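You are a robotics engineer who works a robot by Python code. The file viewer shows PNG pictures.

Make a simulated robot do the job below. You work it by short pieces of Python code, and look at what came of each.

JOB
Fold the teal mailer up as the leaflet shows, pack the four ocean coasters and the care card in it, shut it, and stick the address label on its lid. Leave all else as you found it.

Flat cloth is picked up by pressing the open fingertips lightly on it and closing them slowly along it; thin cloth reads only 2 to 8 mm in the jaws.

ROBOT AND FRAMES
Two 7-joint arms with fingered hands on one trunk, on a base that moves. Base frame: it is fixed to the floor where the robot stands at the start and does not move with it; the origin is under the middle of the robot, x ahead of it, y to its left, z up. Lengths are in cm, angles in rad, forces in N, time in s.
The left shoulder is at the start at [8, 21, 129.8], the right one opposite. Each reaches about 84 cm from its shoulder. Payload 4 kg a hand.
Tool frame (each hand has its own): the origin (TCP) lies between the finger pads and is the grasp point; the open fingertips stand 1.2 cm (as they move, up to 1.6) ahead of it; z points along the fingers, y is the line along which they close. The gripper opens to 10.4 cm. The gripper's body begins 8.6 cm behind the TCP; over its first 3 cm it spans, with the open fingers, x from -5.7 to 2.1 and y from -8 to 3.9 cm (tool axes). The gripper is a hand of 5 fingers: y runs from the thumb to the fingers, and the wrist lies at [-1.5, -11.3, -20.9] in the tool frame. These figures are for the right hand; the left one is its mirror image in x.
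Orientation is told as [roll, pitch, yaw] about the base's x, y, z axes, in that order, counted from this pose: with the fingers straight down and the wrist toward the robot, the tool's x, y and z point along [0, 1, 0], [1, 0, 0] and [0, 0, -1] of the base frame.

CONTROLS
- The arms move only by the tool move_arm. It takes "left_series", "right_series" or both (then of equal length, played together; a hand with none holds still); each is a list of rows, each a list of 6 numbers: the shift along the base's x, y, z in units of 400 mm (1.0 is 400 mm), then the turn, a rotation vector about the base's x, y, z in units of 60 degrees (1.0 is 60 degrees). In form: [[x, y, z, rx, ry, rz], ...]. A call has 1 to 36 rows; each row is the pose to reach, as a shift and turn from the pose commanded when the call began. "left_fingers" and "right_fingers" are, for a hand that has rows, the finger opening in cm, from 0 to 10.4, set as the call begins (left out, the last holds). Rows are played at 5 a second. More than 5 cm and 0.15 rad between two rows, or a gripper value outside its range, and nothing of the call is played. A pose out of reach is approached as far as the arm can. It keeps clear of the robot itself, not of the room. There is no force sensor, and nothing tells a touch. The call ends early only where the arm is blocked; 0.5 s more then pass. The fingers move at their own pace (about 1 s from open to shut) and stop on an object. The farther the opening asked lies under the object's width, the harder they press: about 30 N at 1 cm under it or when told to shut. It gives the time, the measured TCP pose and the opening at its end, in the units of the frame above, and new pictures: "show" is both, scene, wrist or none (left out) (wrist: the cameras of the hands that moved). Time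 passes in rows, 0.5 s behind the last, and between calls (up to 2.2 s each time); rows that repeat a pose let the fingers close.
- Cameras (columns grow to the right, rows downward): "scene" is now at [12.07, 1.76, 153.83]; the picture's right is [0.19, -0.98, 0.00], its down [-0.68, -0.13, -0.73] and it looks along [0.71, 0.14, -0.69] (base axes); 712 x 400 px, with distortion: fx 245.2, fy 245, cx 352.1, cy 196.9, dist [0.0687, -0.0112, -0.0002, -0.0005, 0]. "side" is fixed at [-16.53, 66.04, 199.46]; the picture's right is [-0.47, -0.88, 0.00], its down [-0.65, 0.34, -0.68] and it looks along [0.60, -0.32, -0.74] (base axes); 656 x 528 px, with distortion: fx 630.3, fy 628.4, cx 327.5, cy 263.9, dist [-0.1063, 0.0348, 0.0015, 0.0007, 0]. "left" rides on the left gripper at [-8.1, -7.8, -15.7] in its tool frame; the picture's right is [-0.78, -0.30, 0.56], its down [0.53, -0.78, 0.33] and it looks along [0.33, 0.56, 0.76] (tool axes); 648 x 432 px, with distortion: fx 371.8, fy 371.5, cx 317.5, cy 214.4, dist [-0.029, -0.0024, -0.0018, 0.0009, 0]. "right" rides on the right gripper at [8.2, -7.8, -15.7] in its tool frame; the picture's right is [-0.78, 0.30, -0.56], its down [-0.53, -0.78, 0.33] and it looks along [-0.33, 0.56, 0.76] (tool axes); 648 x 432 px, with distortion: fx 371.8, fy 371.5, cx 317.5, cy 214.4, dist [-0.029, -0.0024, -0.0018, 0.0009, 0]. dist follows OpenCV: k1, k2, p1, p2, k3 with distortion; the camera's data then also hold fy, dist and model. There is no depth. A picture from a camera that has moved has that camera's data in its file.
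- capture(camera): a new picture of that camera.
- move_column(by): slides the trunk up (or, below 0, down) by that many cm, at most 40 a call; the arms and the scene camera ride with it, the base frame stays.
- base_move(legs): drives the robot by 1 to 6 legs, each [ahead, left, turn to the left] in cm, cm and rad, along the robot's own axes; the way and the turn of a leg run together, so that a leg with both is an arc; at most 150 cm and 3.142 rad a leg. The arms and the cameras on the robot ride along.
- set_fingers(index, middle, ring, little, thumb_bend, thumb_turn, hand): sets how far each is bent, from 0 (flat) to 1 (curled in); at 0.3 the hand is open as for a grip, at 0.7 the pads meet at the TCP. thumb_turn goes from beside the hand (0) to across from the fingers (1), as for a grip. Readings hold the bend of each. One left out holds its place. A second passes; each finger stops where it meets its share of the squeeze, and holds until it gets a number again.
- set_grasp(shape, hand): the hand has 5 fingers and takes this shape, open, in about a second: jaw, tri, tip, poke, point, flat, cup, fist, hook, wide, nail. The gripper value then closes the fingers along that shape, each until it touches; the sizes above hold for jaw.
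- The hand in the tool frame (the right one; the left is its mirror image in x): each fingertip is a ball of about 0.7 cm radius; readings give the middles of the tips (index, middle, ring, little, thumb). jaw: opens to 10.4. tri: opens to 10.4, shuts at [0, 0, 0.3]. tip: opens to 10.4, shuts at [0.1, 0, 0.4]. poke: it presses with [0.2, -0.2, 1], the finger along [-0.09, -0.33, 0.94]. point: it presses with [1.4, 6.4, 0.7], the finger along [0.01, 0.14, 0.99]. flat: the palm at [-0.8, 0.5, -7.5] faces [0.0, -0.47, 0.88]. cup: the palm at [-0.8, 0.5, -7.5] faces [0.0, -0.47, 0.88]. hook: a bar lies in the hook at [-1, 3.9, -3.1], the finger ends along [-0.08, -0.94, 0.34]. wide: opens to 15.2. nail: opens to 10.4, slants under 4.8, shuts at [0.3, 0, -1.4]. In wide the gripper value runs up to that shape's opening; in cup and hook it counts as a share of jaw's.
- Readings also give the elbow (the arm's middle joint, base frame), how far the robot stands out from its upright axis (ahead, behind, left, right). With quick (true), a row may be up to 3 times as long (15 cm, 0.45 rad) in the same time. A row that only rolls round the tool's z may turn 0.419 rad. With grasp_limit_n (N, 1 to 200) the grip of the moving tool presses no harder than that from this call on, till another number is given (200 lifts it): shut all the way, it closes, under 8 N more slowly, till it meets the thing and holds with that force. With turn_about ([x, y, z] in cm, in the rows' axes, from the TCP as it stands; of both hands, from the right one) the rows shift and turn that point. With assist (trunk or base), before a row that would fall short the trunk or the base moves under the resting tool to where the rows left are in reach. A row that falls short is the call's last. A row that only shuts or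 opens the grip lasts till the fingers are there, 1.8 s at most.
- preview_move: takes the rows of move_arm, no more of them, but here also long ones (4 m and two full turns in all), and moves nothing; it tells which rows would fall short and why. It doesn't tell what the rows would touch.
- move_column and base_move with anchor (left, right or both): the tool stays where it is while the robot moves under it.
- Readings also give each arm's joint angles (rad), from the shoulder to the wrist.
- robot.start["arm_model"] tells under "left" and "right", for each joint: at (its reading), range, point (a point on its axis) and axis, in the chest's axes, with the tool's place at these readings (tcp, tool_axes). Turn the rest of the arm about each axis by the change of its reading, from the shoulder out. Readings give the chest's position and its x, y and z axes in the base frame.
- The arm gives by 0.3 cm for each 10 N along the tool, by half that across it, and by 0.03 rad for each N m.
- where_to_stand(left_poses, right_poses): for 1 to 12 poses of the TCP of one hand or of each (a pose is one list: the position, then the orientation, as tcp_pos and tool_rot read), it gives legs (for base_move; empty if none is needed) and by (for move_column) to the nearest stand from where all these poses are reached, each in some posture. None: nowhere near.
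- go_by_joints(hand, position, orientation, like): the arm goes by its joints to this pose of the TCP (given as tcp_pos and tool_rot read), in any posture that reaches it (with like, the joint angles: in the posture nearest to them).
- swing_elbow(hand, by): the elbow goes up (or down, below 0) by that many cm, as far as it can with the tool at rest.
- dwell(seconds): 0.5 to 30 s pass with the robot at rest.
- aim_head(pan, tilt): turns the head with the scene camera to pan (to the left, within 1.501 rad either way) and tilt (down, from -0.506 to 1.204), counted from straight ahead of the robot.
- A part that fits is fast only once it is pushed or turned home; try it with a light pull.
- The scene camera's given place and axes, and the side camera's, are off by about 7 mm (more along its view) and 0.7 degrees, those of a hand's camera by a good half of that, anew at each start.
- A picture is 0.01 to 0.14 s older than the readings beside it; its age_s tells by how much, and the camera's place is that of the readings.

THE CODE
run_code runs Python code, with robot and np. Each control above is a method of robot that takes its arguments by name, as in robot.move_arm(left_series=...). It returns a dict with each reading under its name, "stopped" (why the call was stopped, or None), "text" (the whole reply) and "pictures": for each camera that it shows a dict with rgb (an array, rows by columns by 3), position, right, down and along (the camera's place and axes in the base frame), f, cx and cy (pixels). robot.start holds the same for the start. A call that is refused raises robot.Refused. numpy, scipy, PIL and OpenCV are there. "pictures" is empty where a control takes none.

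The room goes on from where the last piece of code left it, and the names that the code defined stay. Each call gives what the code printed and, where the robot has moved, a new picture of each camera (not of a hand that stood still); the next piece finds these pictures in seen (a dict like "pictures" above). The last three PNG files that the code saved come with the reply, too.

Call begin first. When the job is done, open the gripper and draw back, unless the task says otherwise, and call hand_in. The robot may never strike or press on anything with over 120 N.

Request:
begin()

```text
The code runs in /workdir/runs/start0.
time_s: 0.0
left_tcp_pos: [38.0, 32.12, 106.17]
left_tool_rot: [-0.002, 0.002, 0.0]
left_gripper_width: 10.37
left_shape: jaw
left_bend: [0.3, 0.3, 0.3, 0.3, 0.3, 0.97]
left_fingertips: [[-0.64, 5.81, 0.3], [1.11, 5.93, 0.42], [2.72, 6.02, 0.02], [4.24, 5.68, -1.81], [-0.03, -5.86, 0.19]]
left_joint angles: [0.536, 0.333, 0.07, 2.243, 0.363, -1.997, -0.358]
left_elbow: [14.89, 25.04, 100.84]
right_tcp_pos: [57.59, -12.3, 111.7]
right_tool_rot: [0.001, 0.003, 0.002]
right_gripper_width: 10.36
right_shape: jaw
right_bend: [0.3, 0.3, 0.3, 0.3, 0.3, 0.97]
right_fingertips: [[0.64, 5.77, 0.26], [-1.06, 5.9, 0.44], [-2.82, 5.92, 0.11], [-4.36, 5.76, -1.8], [-0.01, -5.95, 0.16]]
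right_joint angles: [-0.419, 0.873, 0.325, 1.607, -0.328, -1.772, -0.056]
right_elbow: [27.5, -11.53, 108.94]
trunk travel left (down, up): [-67.3, 16.7]
robot x, y, heading: [-0.18, 0.14, -0.003]
stands out: [65.2, 27.0, 38.4, 29.4]
chest position: [0.34, 0.11, 129.81]
chest axes: [[1.0, 0.0, -0.0024], [0.0, 1.0, -0.0007], [0.0024, 0.0007, 1.0]]
head pan, tilt: [0.188, 0.756]
at 0 s; pictures: scene, right, left, side
```

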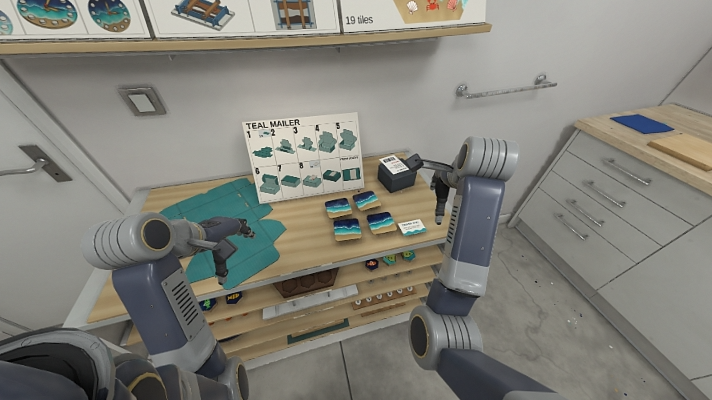

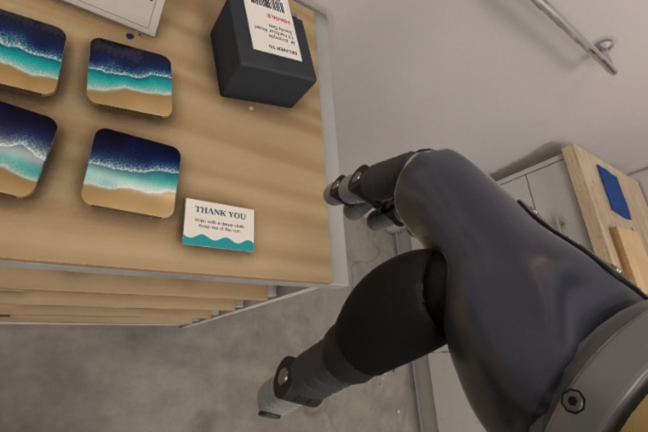

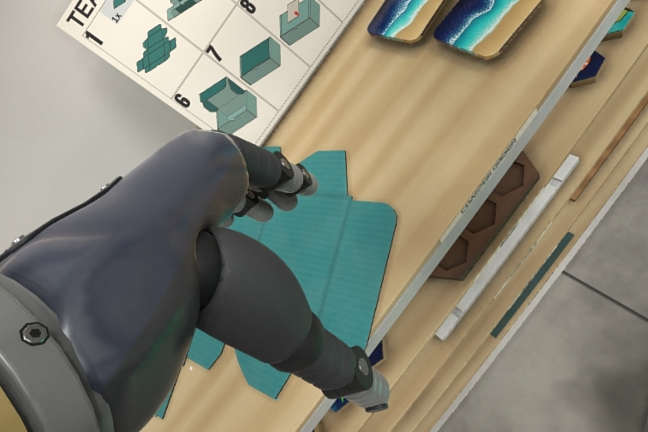

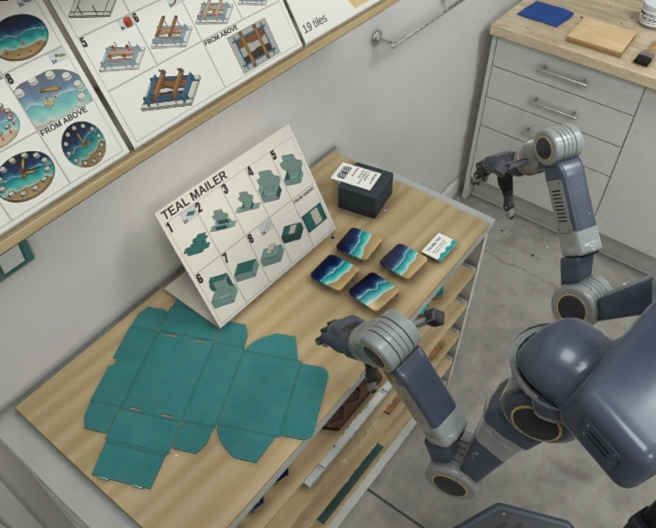

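```python
from PIL import Image
import cv2, json
print(robot.start.keys())
for k,v in robot.start['pictures'].items():
    print(k,{kk:(vv if kk!='rgb' else vv.shape) for kk,vv in v.items()})
print(json.dumps(robot.start['arm_model'],default=str))
def up(pic,box,s,name):
    im=Image.fromarray(pic['rgb'] if isinstance(pic,dict) else pic).crop(box)
    im=im.resize((int(im.width*s),int(im.height*s)),Image.BICUBIC)
    im.save(name)
P=robot.start['pictures']
up(P['side'],(140,110,350,340),5,'a.png')
up(P['side'],(60,280,350,510),4,'b.png')
up(P['scene'],(230,100,440,250),6,'c.png')
```

```text
dict_keys(['stopped', 'text', 'time_s', 'left_tcp_pos', 'left_tool_rot', 'left_gripper_width', 'left_shape', 'left_bend', 'left_fingertips', 'left_joint angles', 'left_elbow', 'right_tcp_pos', 'right_tool_rot', 'right_gripper_width', 'right_shape', 'right_bend', 'right_fingertips', 'right_joint angles', 'right_elbow', 'trunk travel left (down, up)', 'robot x, y, heading', 'stands out', 'chest position', 'chest axes', 'head pan, tilt', 'pictures', 'arm_model'])
scene {'position': array([ 12.07,   1.76, 153.83]), 'right': array([ 1.870e-01, -9.824e-01,  2.000e-04]), 'down': array([-0.6757, -0.1288, -0.7259]), 'along': array([ 0.7131,  0.1356, -0.6878]), 'f': 245.2, 'cx': 352.1, 'cy': 196.9, 'fy': 245.0, 'dist': array([ 0.0687, -0.0112, -0.0002, -0.0005,  0.    ]), 'model': 'radial', 'age_s': 0.042, 'rgb': (400, 712, 3)}
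right {'position': array([ 49.89,  -3.98, 127.42]), 'right': array([ 0.2962, -0.7762,  0.5565]), 'down': array([-0.7768, -0.5348, -0.3324]), 'along': array([ 0.5557, -0.3338, -0.7615]), 'f': 371.8, 'cx': 317.5, 'cy': 214.4, 'fy': 371.5, 'dist': array([-0.029 , -0.0024, -0.0018,  0.0009,  0.    ]), 'model': 'radial', 'age_s': 0.038, 'rgb': (432, 648, 3)}
left {'position': array([ 30.29,  23.88, 121.92]), 'right': array([-0.2963, -0.7774, -0.5548]), 'down': array([-0.7769,  0.5342, -0.3335]), 'along': array([ 0.5556,  0.3321, -0.7622]), 'f': 371.8, 'cx': 317.5, 'cy': 214.4, 'fy': 371.5, 'dist': array([-0.029 , -0.0024, -0.0018,  0.0009,  0.    ]), 'model': 'radial', 'age_s': 0.025, 'rgb': (432, 648, 3)}
side {'position': array([-16.53,  66.04, 199.46]), 'right': array([-0.4686, -0.8834,  0.    ]), 'down': array([-0.6504,  0.3449, -0.6768]), 'along': array([ 0.5979, -0.3171, -0.7362]), 'f': 630.3, 'cx': 327.5, 'cy': 263.9, 'fy': 628.4, 'dist': array([-0.1063,  0.0348,  0.0015,  0.0007,  0.    ]), 'model': 'radial', 'age_s': 0.041, 'rgb': (528, 656, 3)}
{"left": {"at": [0.53599, 0.33336, 0.06999, 2.2431, 0.36285, -1.99701, -0.35867], "range": [[-1.8675, 1.8675], [-1.15192, 2.16421], [-2.56563, 2.56563], [0.03491, 2.56563], [-2.86234, 2.86234], [-2.00713, 2.00713], [-3.00197, 3.00197]], "point": [[7.67, 20.91, 7.04], [7.69, 20.91, 0.04], [10.24, 22.42, -8.46], [14.65, 24.86, -28.94], [17.36, 26.99, -19.76], [26.11, 33.5, -2.52], [30.34, 33.5, -8.09]], "axis": [[-0.0024, -0.0007, 1.0], [0.5107, -0.8598, 0.0006], [-0.2836, -0.1677, 0.9442], [0.5662, -0.8239, 0.0237], [-0.4289, -0.319, -0.8451], [0.2794, -0.9365, 0.2117], [-0.6049, -0.0005, 0.7963]], "slides": [false, false, false, false, false, false, false], "tcp": [37.54, 32.01, -23.4], "tool_axes": [[0.0001, 1.0, 0.0007], [1.0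, -0.0001, 0.0038], [0.0038, 0.0007, -1.0]]}, "right": {"at": [-0.41975, 0.87301, 0.32411, 1.60727, -0.32742, -1.77186, -0.05498], "range": [[-1.8675, 1.8675], [-1.15192, 2.16421], [-2.56563, 2.56563], [0.03491, 2.56563], [-2.86234, 2.86234], [-2.00713, 2.00713], [-3.00197, 3.00197]], "point": [[7.67, -21.09, 7.01], [7.69, -21.09, 0.01], [14.0, -18.27, -5.75], [27.36, -11.62, -20.66], [32.23, -12.76, -12.23], [45.66, -13.88, 3.09], [49.89, -13.87, -2.49]], "axis": [[0.0024, 0.0007, -1.0], [0.4075, -0.9132, 0.0004], [0.7012, 0.3127, -0.6407], [0.2, -0.9489, -0.2442], [0.6583, -0.0544, 0.7508], [-0.044, -0.9985, -0.0338], [0.6049, 0.0003, -0.7963]], "slides": [false, false, false, false, false, false, false], "tcp": [57.08, -12.37, -17.79], "tool_axes": [[0.0002, 1.0, 0.0005], [1.0, -0.0002, 0.0038], [0.0038, 0.0005, -1.0]]}}
at 0 s; pictures: a.png, b.png, c.png
```

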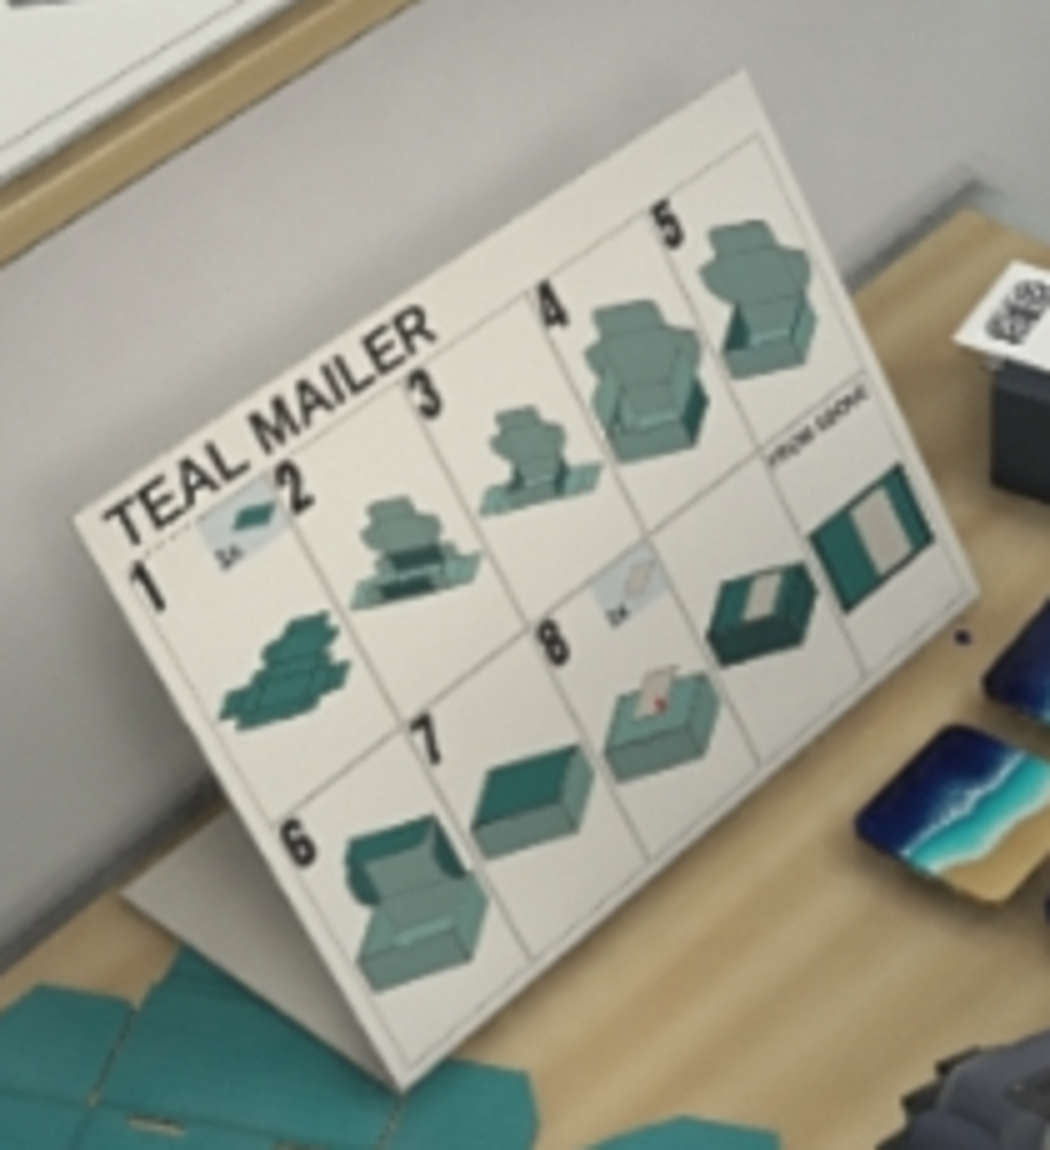

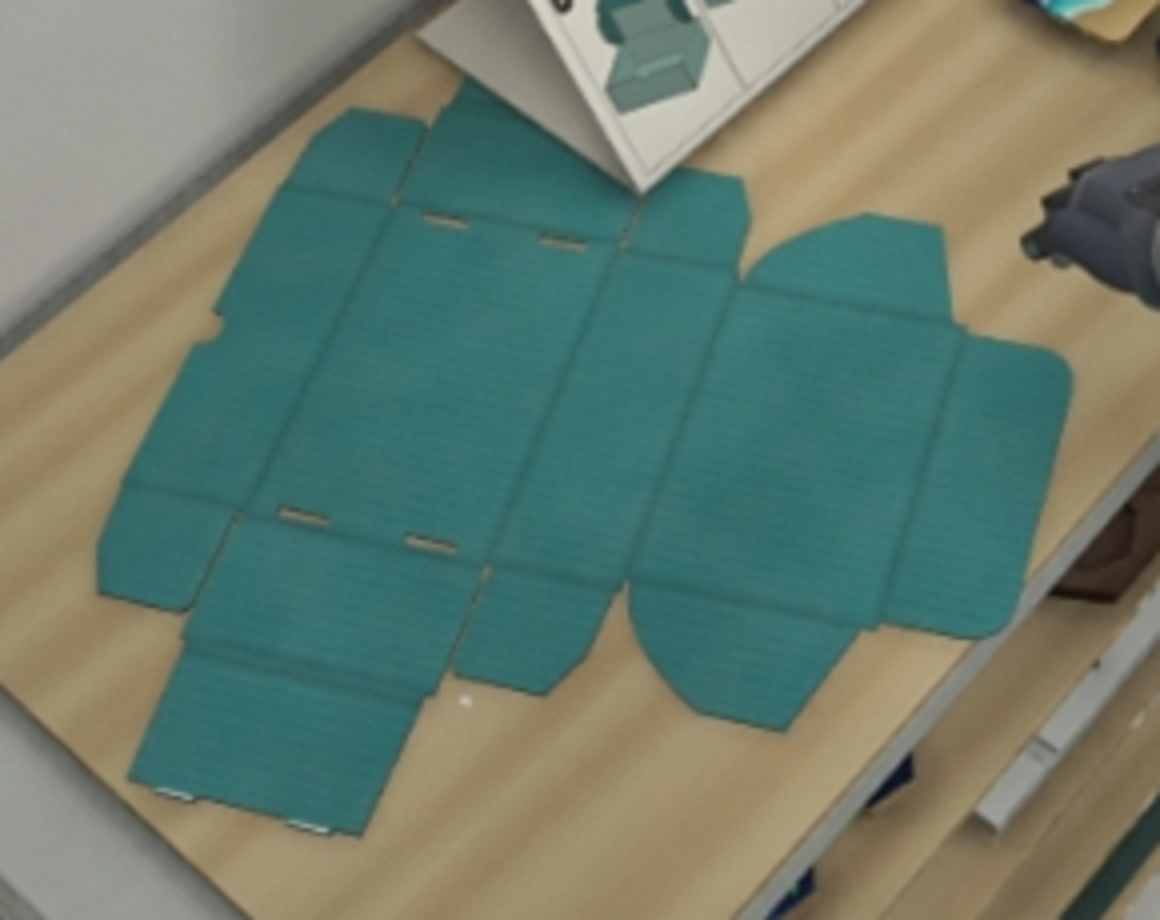

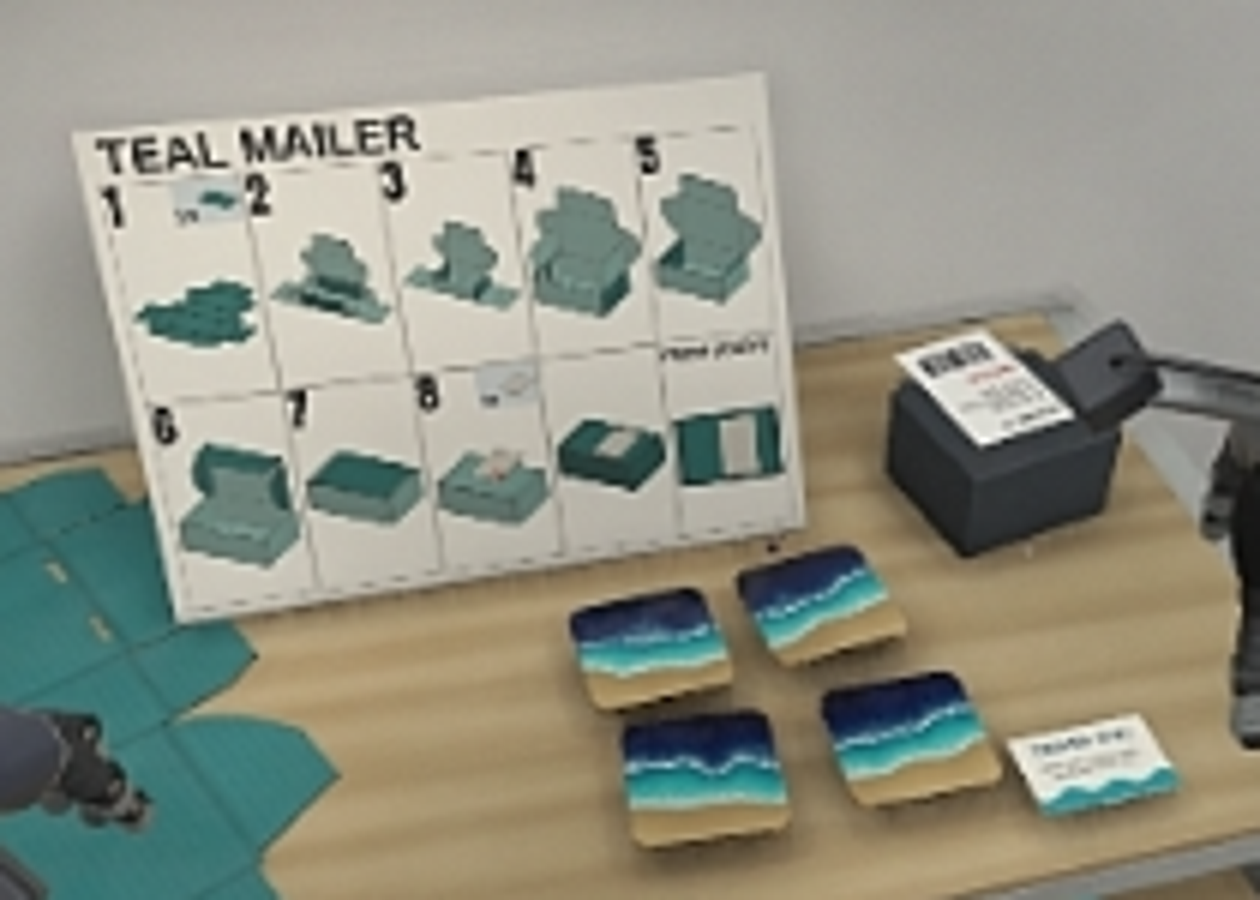

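```python
import time
from scipy.spatial.transform import Rotation as Rot
def Kof(p): return np.array([[p['f'],0,p['cx']],[0,p.get('fy',p['f']),p['cy']],[0,0,1.]])
def Rof(p): return np.array([p['right'],p['down'],p['along']])
def ray(p,uv):
    n=cv2.undistortPointsIter(np.array([[uv]],float),Kof(p),np.array(p['dist'],float),None,None,(3,50,1e-9))[0,0]
    d=Rof(p).T@np.array([n[0],n[1],1.]); return np.array(p['position'],float),d/np.linalg.norm(d)
def onz(p,uv,z):
    o,d=ray(p,uv); return o+d*(z-o[2])/d[2]
def proj(p,X):
    X=np.atleast_2d(np.array(X,float)); c=(X-p['position'])@Rof(p).T
    uv,_=cv2.projectPoints(c,np.zeros(3),np.zeros(3),Kof(p),np.array(p['dist'],float)); return uv[:,0,:]
def tri(*obs):
    A=np.zeros((3,3));b=np.zeros(3);rs=[]
    for p,uv in obs:
        o,d=ray(p,uv);M=np.eye(3)-np.outer(d,d);A+=M;b+=M@o;rs.append((M,o))
    X=np.linalg.solve(A,b); return X.round(2),[round(float(np.linalg.norm(M@(X-o))),2) for M,o in rs]
np.set_printoptions(precision=2,suppress=True,linewidth=150)
sd=lambda x,y:(60+x/4,280+y/4)
sa=lambda x,y:(140+x/5,110+y/5)
sc=lambda x,y:(230+x/6,100+y/6)
print('leaflet BL',tri((P['side'],sa(402,1090)),(P['scene'],sc(178,622))))
print('leaflet BR',tri((P['side'],sa(980,595)),(P['scene'],sc(805,527))))
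print('leaflet TL',tri((P['side'],sa(73,515)),(P['scene'],sc(73,132))))
print('leaflet TR',tri((P['side'],sa(745,68)),(P['scene'],sc(765,72))))
print('dot',tri((P['side'],sa(962,637)),(P['scene'],sc(773,546)),(P['right'],(130,36))))
print('wing corner',tri((P['side'],sd(943,225)),(P['scene'],sc(340,775)),(P['left'],(346,150))))
print('card corner',tri((P['side'],(457,240)),(P['scene'],sc(1182,790)),(P['right'],(254,252))))
```

```text
leaflet BL (array([68.94, 47.76, 88.18]), [0.82, 0.82])
leaflet BR (array([83.24, 10.81, 89.72]), [0.9, 0.9])
leaflet TL (array([ 82.41,  53.21, 113.72]), [0.4, 0.4])
leaflet TR (array([ 96.77,  16.08, 114.31]), [0.41, 0.41])
dot (array([84.71, 11.75, 86.62]), [1.59, 1.31, 1.35])
wing corner (array([60.23, 33.21, 87.36]), [1.38, 0.78, 1.3])
card corner (array([ 67.29, -14.16,  88.65]), [1.44, 1.1, 1.3])
at 0 s; pictures: none, as the robot has not moved
```

```python
Z=87.3
S=P['side']
for n,uv in dict(backleft=(17,408),backright=(334,151),frontright=(490,218),front1=(240,520),front2=(330,410),left1=(135,523)).items(): print(n,onz(S,uv,Z))
for n,uv in dict(baseA=(397,205),baseB=(622,247),baseC=(488,567),baseD=(240,512),front1=(280,187),front2=(122,484),back1=(742,282),back2=(627,580),lid1=(965,327),lid2=(878,627),tuck1=(1074,380),tuck2=(1012,620),sw1=(183,637),sw2=(433,694),se1=(128,779),se2=(362,835)).items(): print(n,onz(S,sd(*uv),Z))
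R0=np.array([[0,1,0],[1,0,0],[0,0,-1.]]).T
def rpy2R(r): return Rot.from_euler('xyz',r).as_matrix()@R0
def R2rpy(R): return Rot.from_matrix(R@R0.T).as_euler('xyz')
ST={'last':robot.start}
CMD={h:[np.array(robot.start[h+'_tcp_pos']),rpy2R(robot.start[h+'_tool_rot'])] for h in('left','right')}
def note(r):
    ST['last']=r; return r
def sync(h=None):
    r=ST['last']
    for k in ([h] if h else ['left','right']): CMD[k]=[np.array(r[k+'_tcp_pos'],float),rpy2R(r[k+'_tool_rot'])]
def meas(h):
    r=ST['last']; return np.array(r[h+'_tcp_pos'],float),rpy2R(r[h+'_tool_rot'])
r=robot.capture(camera='scene'); print(r.keys()); print(r['text'])
```

```text
backleft [68.92 92.72 87.3 ]
backright [113.22  -4.91  87.3 ]
frontright [ 69.13 -27.43  87.3 ]
front1 [26.98 60.63 87.3 ]
front2 [39.17 35.94 87.3 ]
left1 [35.02 77.66 87.3 ]
baseA [74.09 60.23 87.3 ]
baseB [65.59 50.12 87.3 ]
baseC [50.44 63.19 87.3 ]
baseD [59.18 73.45 87.3 ]
front1 [78.37 65.74 87.3 ]
front2 [63.57 78.49 87.3 ]
back1 [60.41 45.22 87.3 ]
back2 [46.59 57.29 87.3 ]
lid1 [52.22 35.88 87.3 ]
lid2 [38.55 47.38 87.3 ]
tuck1 [46.6  32.33 87.3 ]
tuck2 [35.86 41.45 87.3 ]
sw1 [53.66 77.93 87.3 ]
sw2 [45.17 67.86 87.3 ]
se1 [47.6  82.28 87.3 ]
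se2 [39.93 73.14 87.3 ]
dict_keys(['stopped', 'text', 'taken', 'pictures'])
taken
at 0 s; pictures: none, as the robot has not moved
```

```python
from scipy.spatial.transform import Slerp
def unit(v): v=np.array(v,float); return v/np.linalg.norm(v)
def rv(R): return Rot.from_matrix(R).as_rotvec()
def RV(v): return Rot.from_rotvec(np.array(v,float)).as_matrix()
def Rz(d): return RV([0,0,np.radians(d)])
def seg_n(a,b,step,rstep):
    return max(1,int(np.ceil(max(np.linalg.norm(b[0]-a[0])/step,np.linalg.norm(rv(b[1]@a[1].T))/rstep)-1e-9)))
def lerp(a,b,t): return [a[0]+(b[0]-a[0])*t,RV(rv(b[1]@a[1].T)*t)@a[1]]
def rows_of(c,poses): return [list(map(float,np.r_[(p-c[0])/40,rv(R@c[1].T)/np.radians(60)])) for p,R in poses]
def dense(ways,step,rstep):
    # ways: dict hand->list of (p,R) with equal length
    out={h:[] for h in ways}; cur={h:CMD[h] for h in ways}
    N=len(next(iter(ways.values())))
    for i in range(N):
        nx={h:[np.array(ways[h][i][0],float),np.array(cur[h][1] if ways[h][i][1] is None else ways[h][i][1])] for h in ways}
        n=max(seg_n(cur[h],nx[h],step,rstep) for h in ways)
        for k in range(1,n+1):
            for h in ways: out[h].append(lerp(cur[h],nx[h],k/n))
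        cur=nx
    return out
def rep(r,hs=('left','right')):
    for h in hs:
        p,R=meas(h); print(' ',h,'tcp',p,'err',(p-CMD[h][0]),'rerr°',np.degrees(rv(R@CMD[h][1].T)).round(1),'w',r[h+'_gripper_width'],'q',np.array(r[h+'_joint angles']))
def go(left=None,right=None,step=3.0,rstep=0.12,lf=None,rf=None,show=None,quiet=False,**kw):
    ways={h:w for h,w in (('left',left),('right',right)) if w is not None}
    D=dense(ways,step,rstep); N=len(next(iter(D.values()))); i=0
    while i<N:
        j=min(N,i+36)
        # keep the turn of one call under pi
        for k in range(i,j):
            if any(np.linalg.norm(rv(D[h][k][1]@CMD[h][1].T))>2.6 for h in D): j=max(k,i+1);break
        a={h+'_series':rows_of(CMD[h],D[h][i:j]) for h in D}
        if i==0:
            if lf is not None:a['left_fingers']=lf
            if rf is not None:a['right_fingers']=rf
        if show and j==N:a['show']=show
        r=note(robot.move_arm(**a,**kw))
        if r['stopped']:
            print('STOPPED:',r['stopped']); print(r['text'].split('time_s')[0])
            for h in D: CMD[h]=D[h][j-1]
            rep(r,D.keys())
            for h in D: sync(h)
            raise RuntimeError('stopped')
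        for h in D: CMD[h]=D[h][j-1]
        i=j
    if not quiet: rep(r,D.keys())
    return r
def prev(left=None,right=None):
    ways={h:w for h,w in (('left',left),('right',right)) if w is not None}
    a={h+'_series':rows_of(CMD[h],[(np.array(p,float),R) for p,R in w]) for h,w in ways.items()}
    r=robot.preview_move(**a); print(r['text']); return r
def cap(c): return robot.capture(camera=c)['pictures'][c]
CAMT={'right':(np.array([8.2,-7.8,-15.7]),np.array([[-.78,.30,-.56],[-.53,-.78,.33],[-.33,.56,.76]])),
      'left':(np.array([-8.1,-7.8,-15.7]),np.array([[-.78,-.30,.56],[.53,-.78,.33],[.33,.56,.76]]))}
# leaflet view
Rl=Rz(25)@RV([0,-np.radians(25),0])@R0
Rl=Rz(28)@RV([0,-np.radians(15),0])@R0
for h in ['right']:
    t,A=CAMT[h]
    print((Rl@A.T).T, Rl@t)
prev(right=[([66,4,112],Rl)])
```

```text
[[ 0.49 -0.62  0.62]
 [-0.34 -0.78 -0.52]
 [ 0.81  0.05 -0.59]] [-14.09   1.8   13.15]
every row is in reach
right fingertips at the last pose, as now bent (base frame): [[70.6, 7.2, 113.3], [71.5, 5.7, 113.2], [72.2, 4.2, 113.6], [72.3, 2.5, 115.4], [60.9, 1.4, 110.3]]
at 0 s; pictures: scene, side
```

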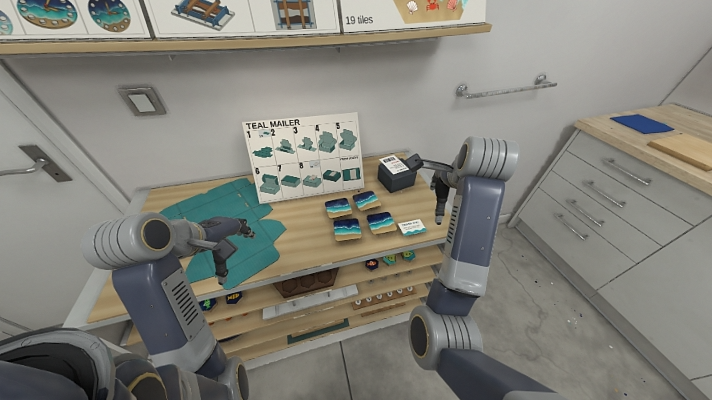

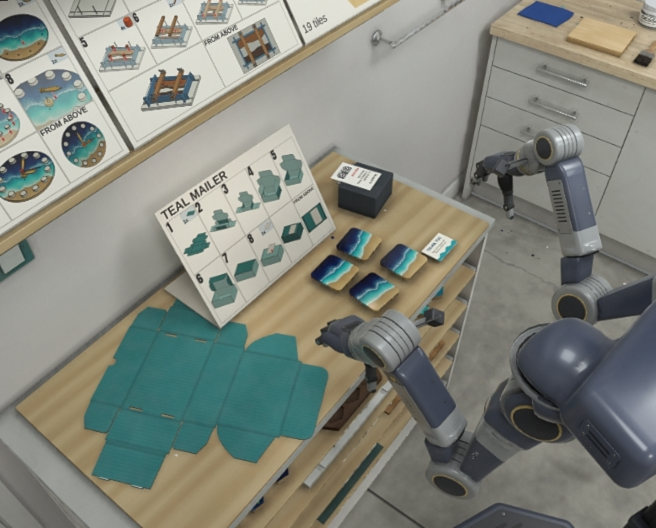

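```python
r=go(right=[([70,12,108],Rl)],show='wrist')
p=r['pictures']['right']; up(p,(0,0,648,432),2,'a.png')
```

```text
right tcp [ 69.89  12.19 108.2 ] err [-0.11  0.19  0.2 ] rerr° [ 0.   0.1 -0.3] w 10.38 q [-0.55  1.09  0.2   0.81 -0.1  -0.98 -0.1 ]
at 2 s; pictures: scene, right, side, a.png
```

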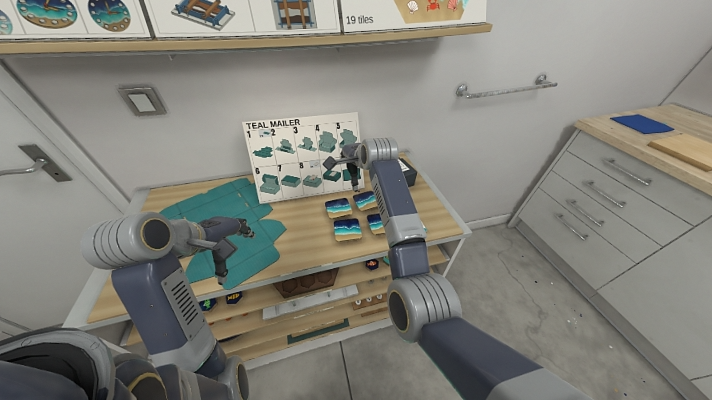

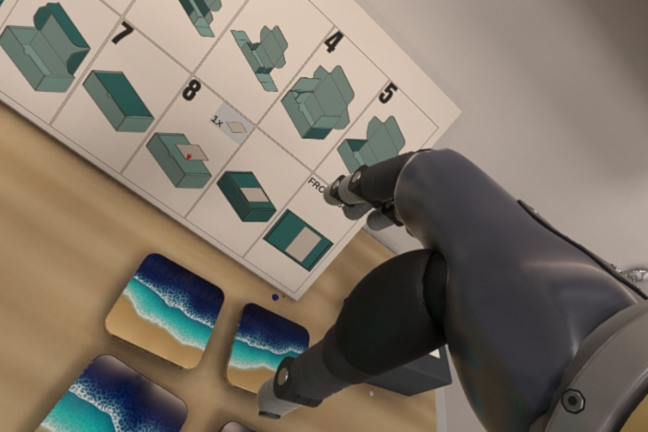

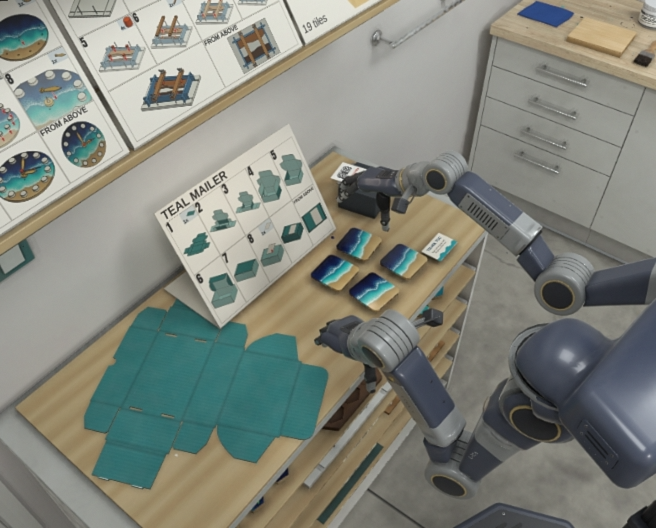

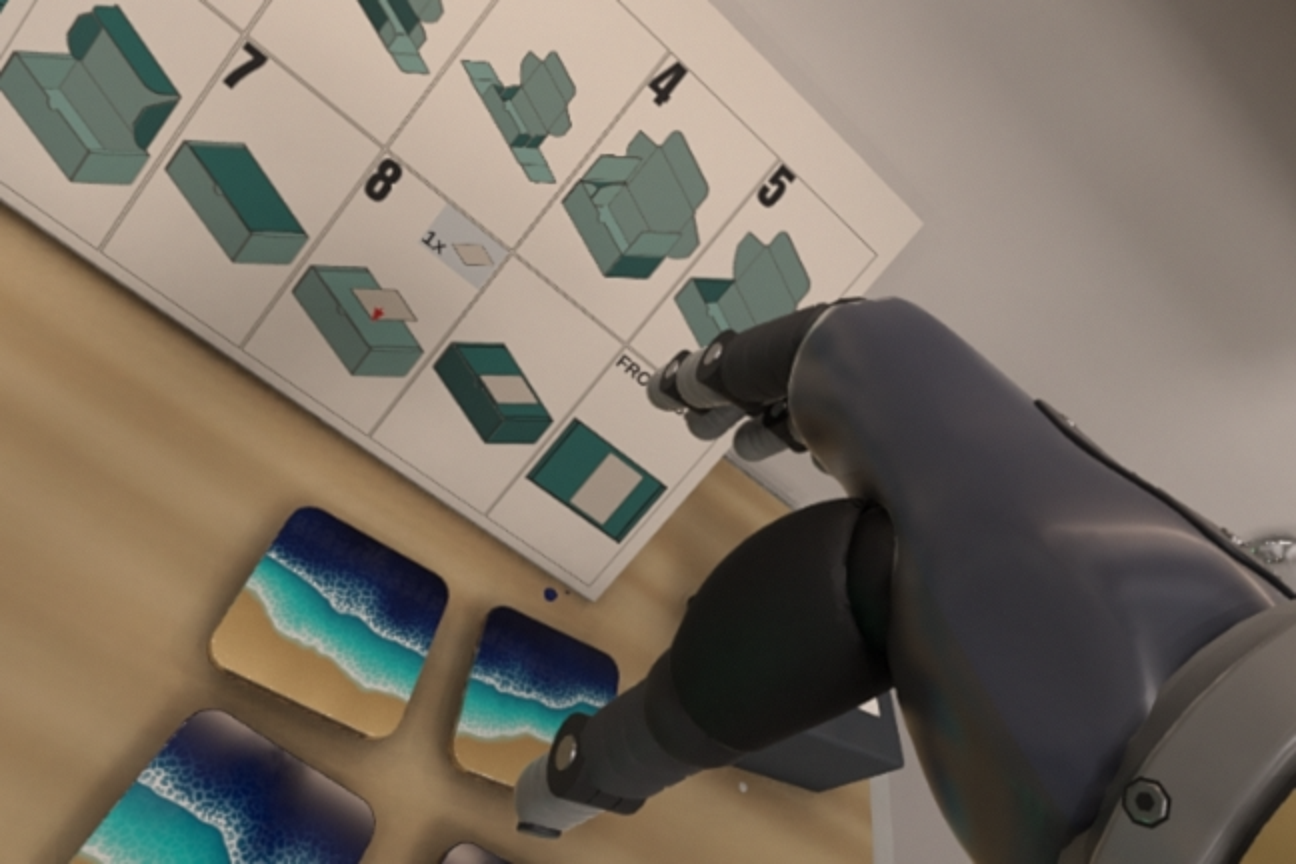

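```python
LB=np.array([68.94,47.76,88.18]);LBr=np.array([83.24,10.81,89.0]);LT=np.array([82.41,53.21,113.72])
def rect(p,o,ex,ey,w,h,ppc,name=None):
    # o top-left, ex right, ey down (unit), w,h cm
    xs,ys=np.meshgrid(np.arange(int(w*ppc))/ppc,np.arange(int(h*ppc))/ppc)
    X=o+xs[...,None]*ex+ys[...,None]*ey
    c=(X.reshape(-1,3)-p['position'])@Rof(p).T
    x=c[:,0]/c[:,2];y=c[:,1]/c[:,2];k1,k2,p1,p2,k3=p['dist'];r2=x*x+y*y
    f=1+k1*r2+k2*r2**2+k3*r2**3
    xd=x*f+2*p1*x*y+p2*(r2+2*x*x);yd=y*f+p1*(r2+2*y*y)+2*p2*x*y
    u=xd*p['f']+p['cx'];v=yd*p['fy']+p['cy'];bad=(c[:,2]<=0)|(r2>3.5);u[bad]=-9;v[bad]=-9
    im=cv2.remap(p['rgb'],u.reshape(xs.shape).astype('f4'),v.reshape(xs.shape).astype('f4'),cv2.INTER_CUBIC)
    if name: Image.fromarray(im).save(name)
    return im
ex=unit(LBr-LB);ey=unit(LB-LT);ey=unit(ey-ex*(ey@ex))
Rl2=Rz(35)@RV([0,-np.radians(40),0])@R0
r=go(right=[([68,17,110],Rl2)],show='wrist')
rect(r['pictures']['right'],LT-2*ex-2*ey,ex,ey,44,33,32,'a.png');
```

```text
right tcp [ 67.93  17.04 110.09] err [-0.07  0.04  0.09] rerr° [-0.1 -0.2 -0.1] w 10.38 q [-0.6   0.83  0.17  1.06  0.18 -0.55 -0.31]
at 4 s; pictures: scene, right, side, a.png
```

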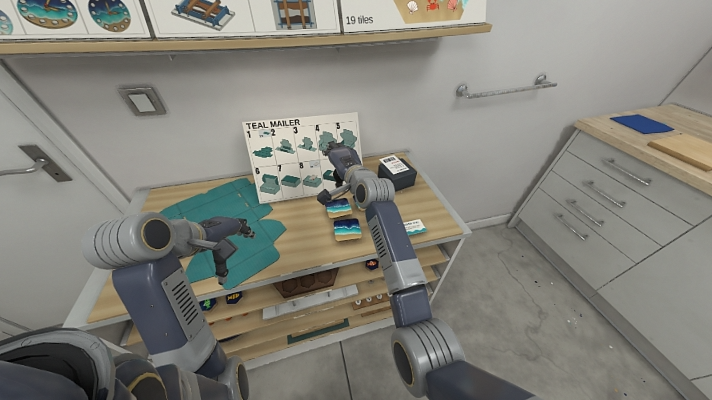

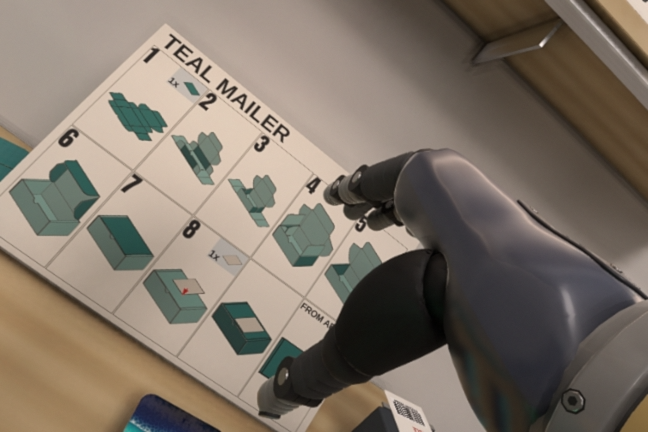

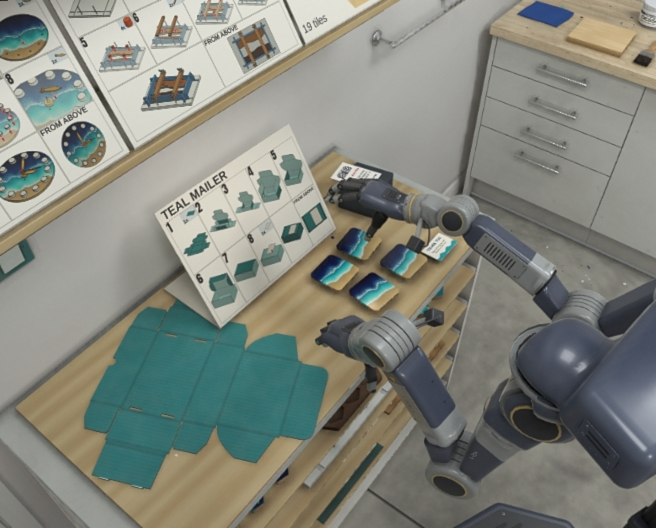

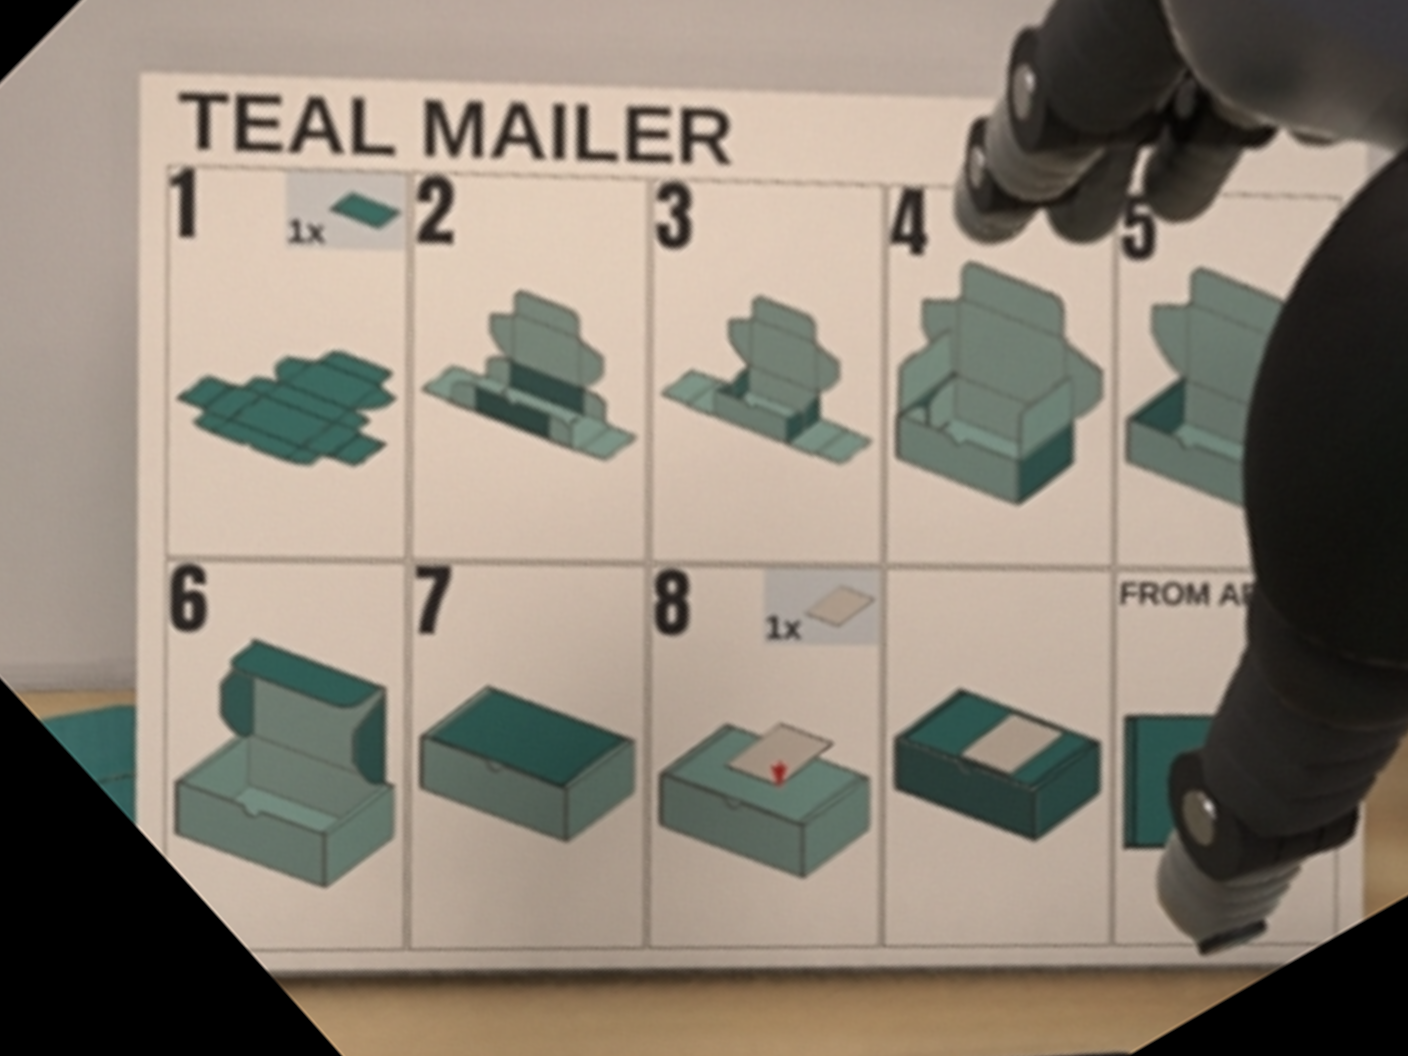

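```python
Rl3=Rz(10)@RV([0,-np.radians(30),0])@R0
r=go(right=[([76,4,108],Rl3)],show='wrist')
rect(r['pictures']['right'],LT+16*ex-2*ey,ex,ey,28,33,36,'a.png');
PL=r['pictures']['right']
```

```text
right tcp [ 75.85   3.99 108.2 ] err [-0.15 -0.01  0.2 ] rerr° [ 0.3 -0.  -0.3] w 10.38 q [-0.56  0.99  0.4   0.88 -0.46 -0.64  0.13]
at 6 s; pictures: scene, right, side, a.png
```

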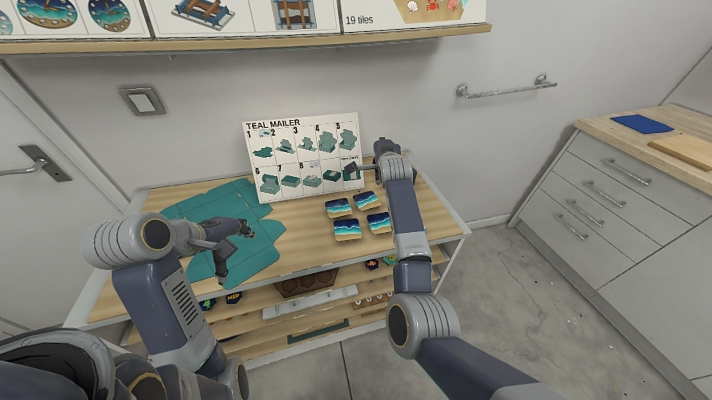

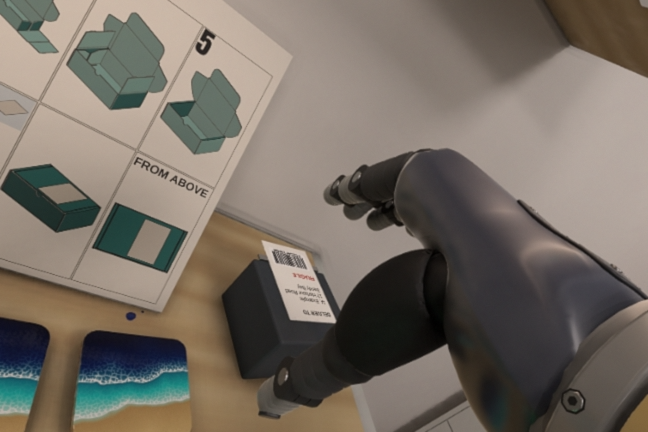

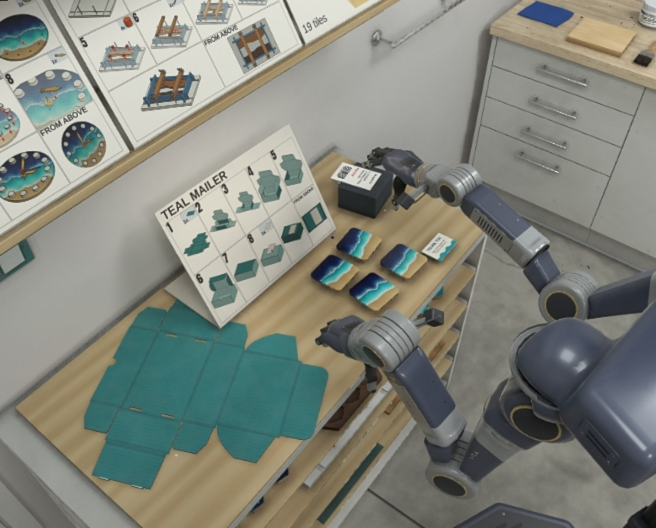

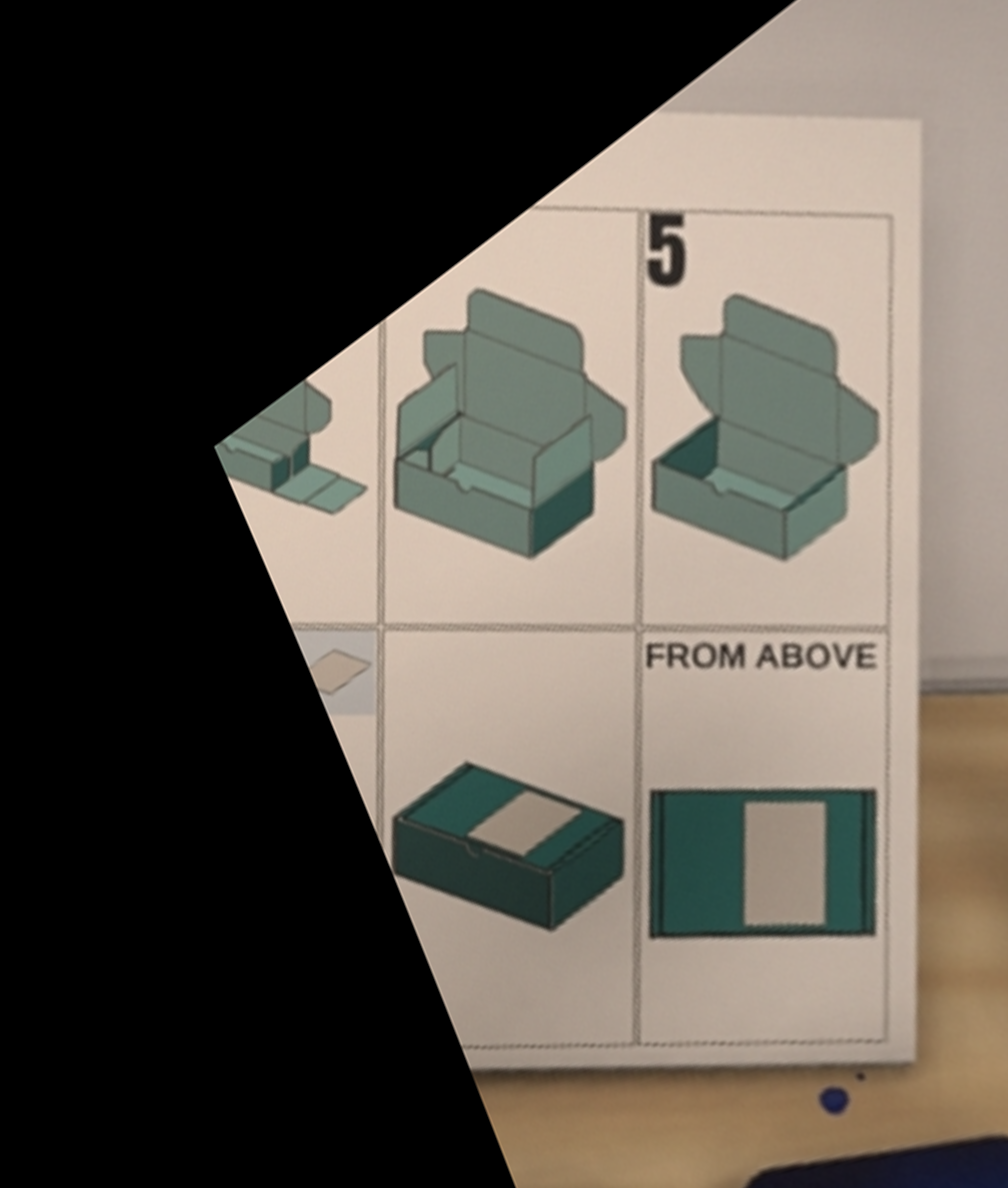

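```python
Ra=Rz(10)@RV([0,np.radians(5),0])@R0
r=go(right=[([72,-12,110],Rz(10)@RV([0,-np.radians(10),0])@R0)],show='wrist'); PA=r['pictures']['right']
up(PA,(0,0,648,432),2,'a.png')
r=go(right=[([58,-14,101],Rz(15)@RV([0,-np.radians(25),0])@R0)],show='wrist'); PB=r['pictures']['right']
up(PB,(0,0,648,432),2,'b.png')
```

```text
right tcp [ 72.08 -12.05 109.98] err [ 0.08 -0.05 -0.02] rerr° [-0.1 -0.2 -0.2] w 10.38 q [-0.33  1.06  0.46  1.07 -0.22 -1.24 -0.28]
  right tcp [ 57.8  -14.03 100.91] err [-0.2  -0.03 -0.09] rerr° [-0.1  0.1 -0.2] w 10.38 q [-0.49  0.29  0.56  1.78  0.23 -1.01 -0.41]
at 10 s; pictures: scene, right, side, a.png, b.png
```

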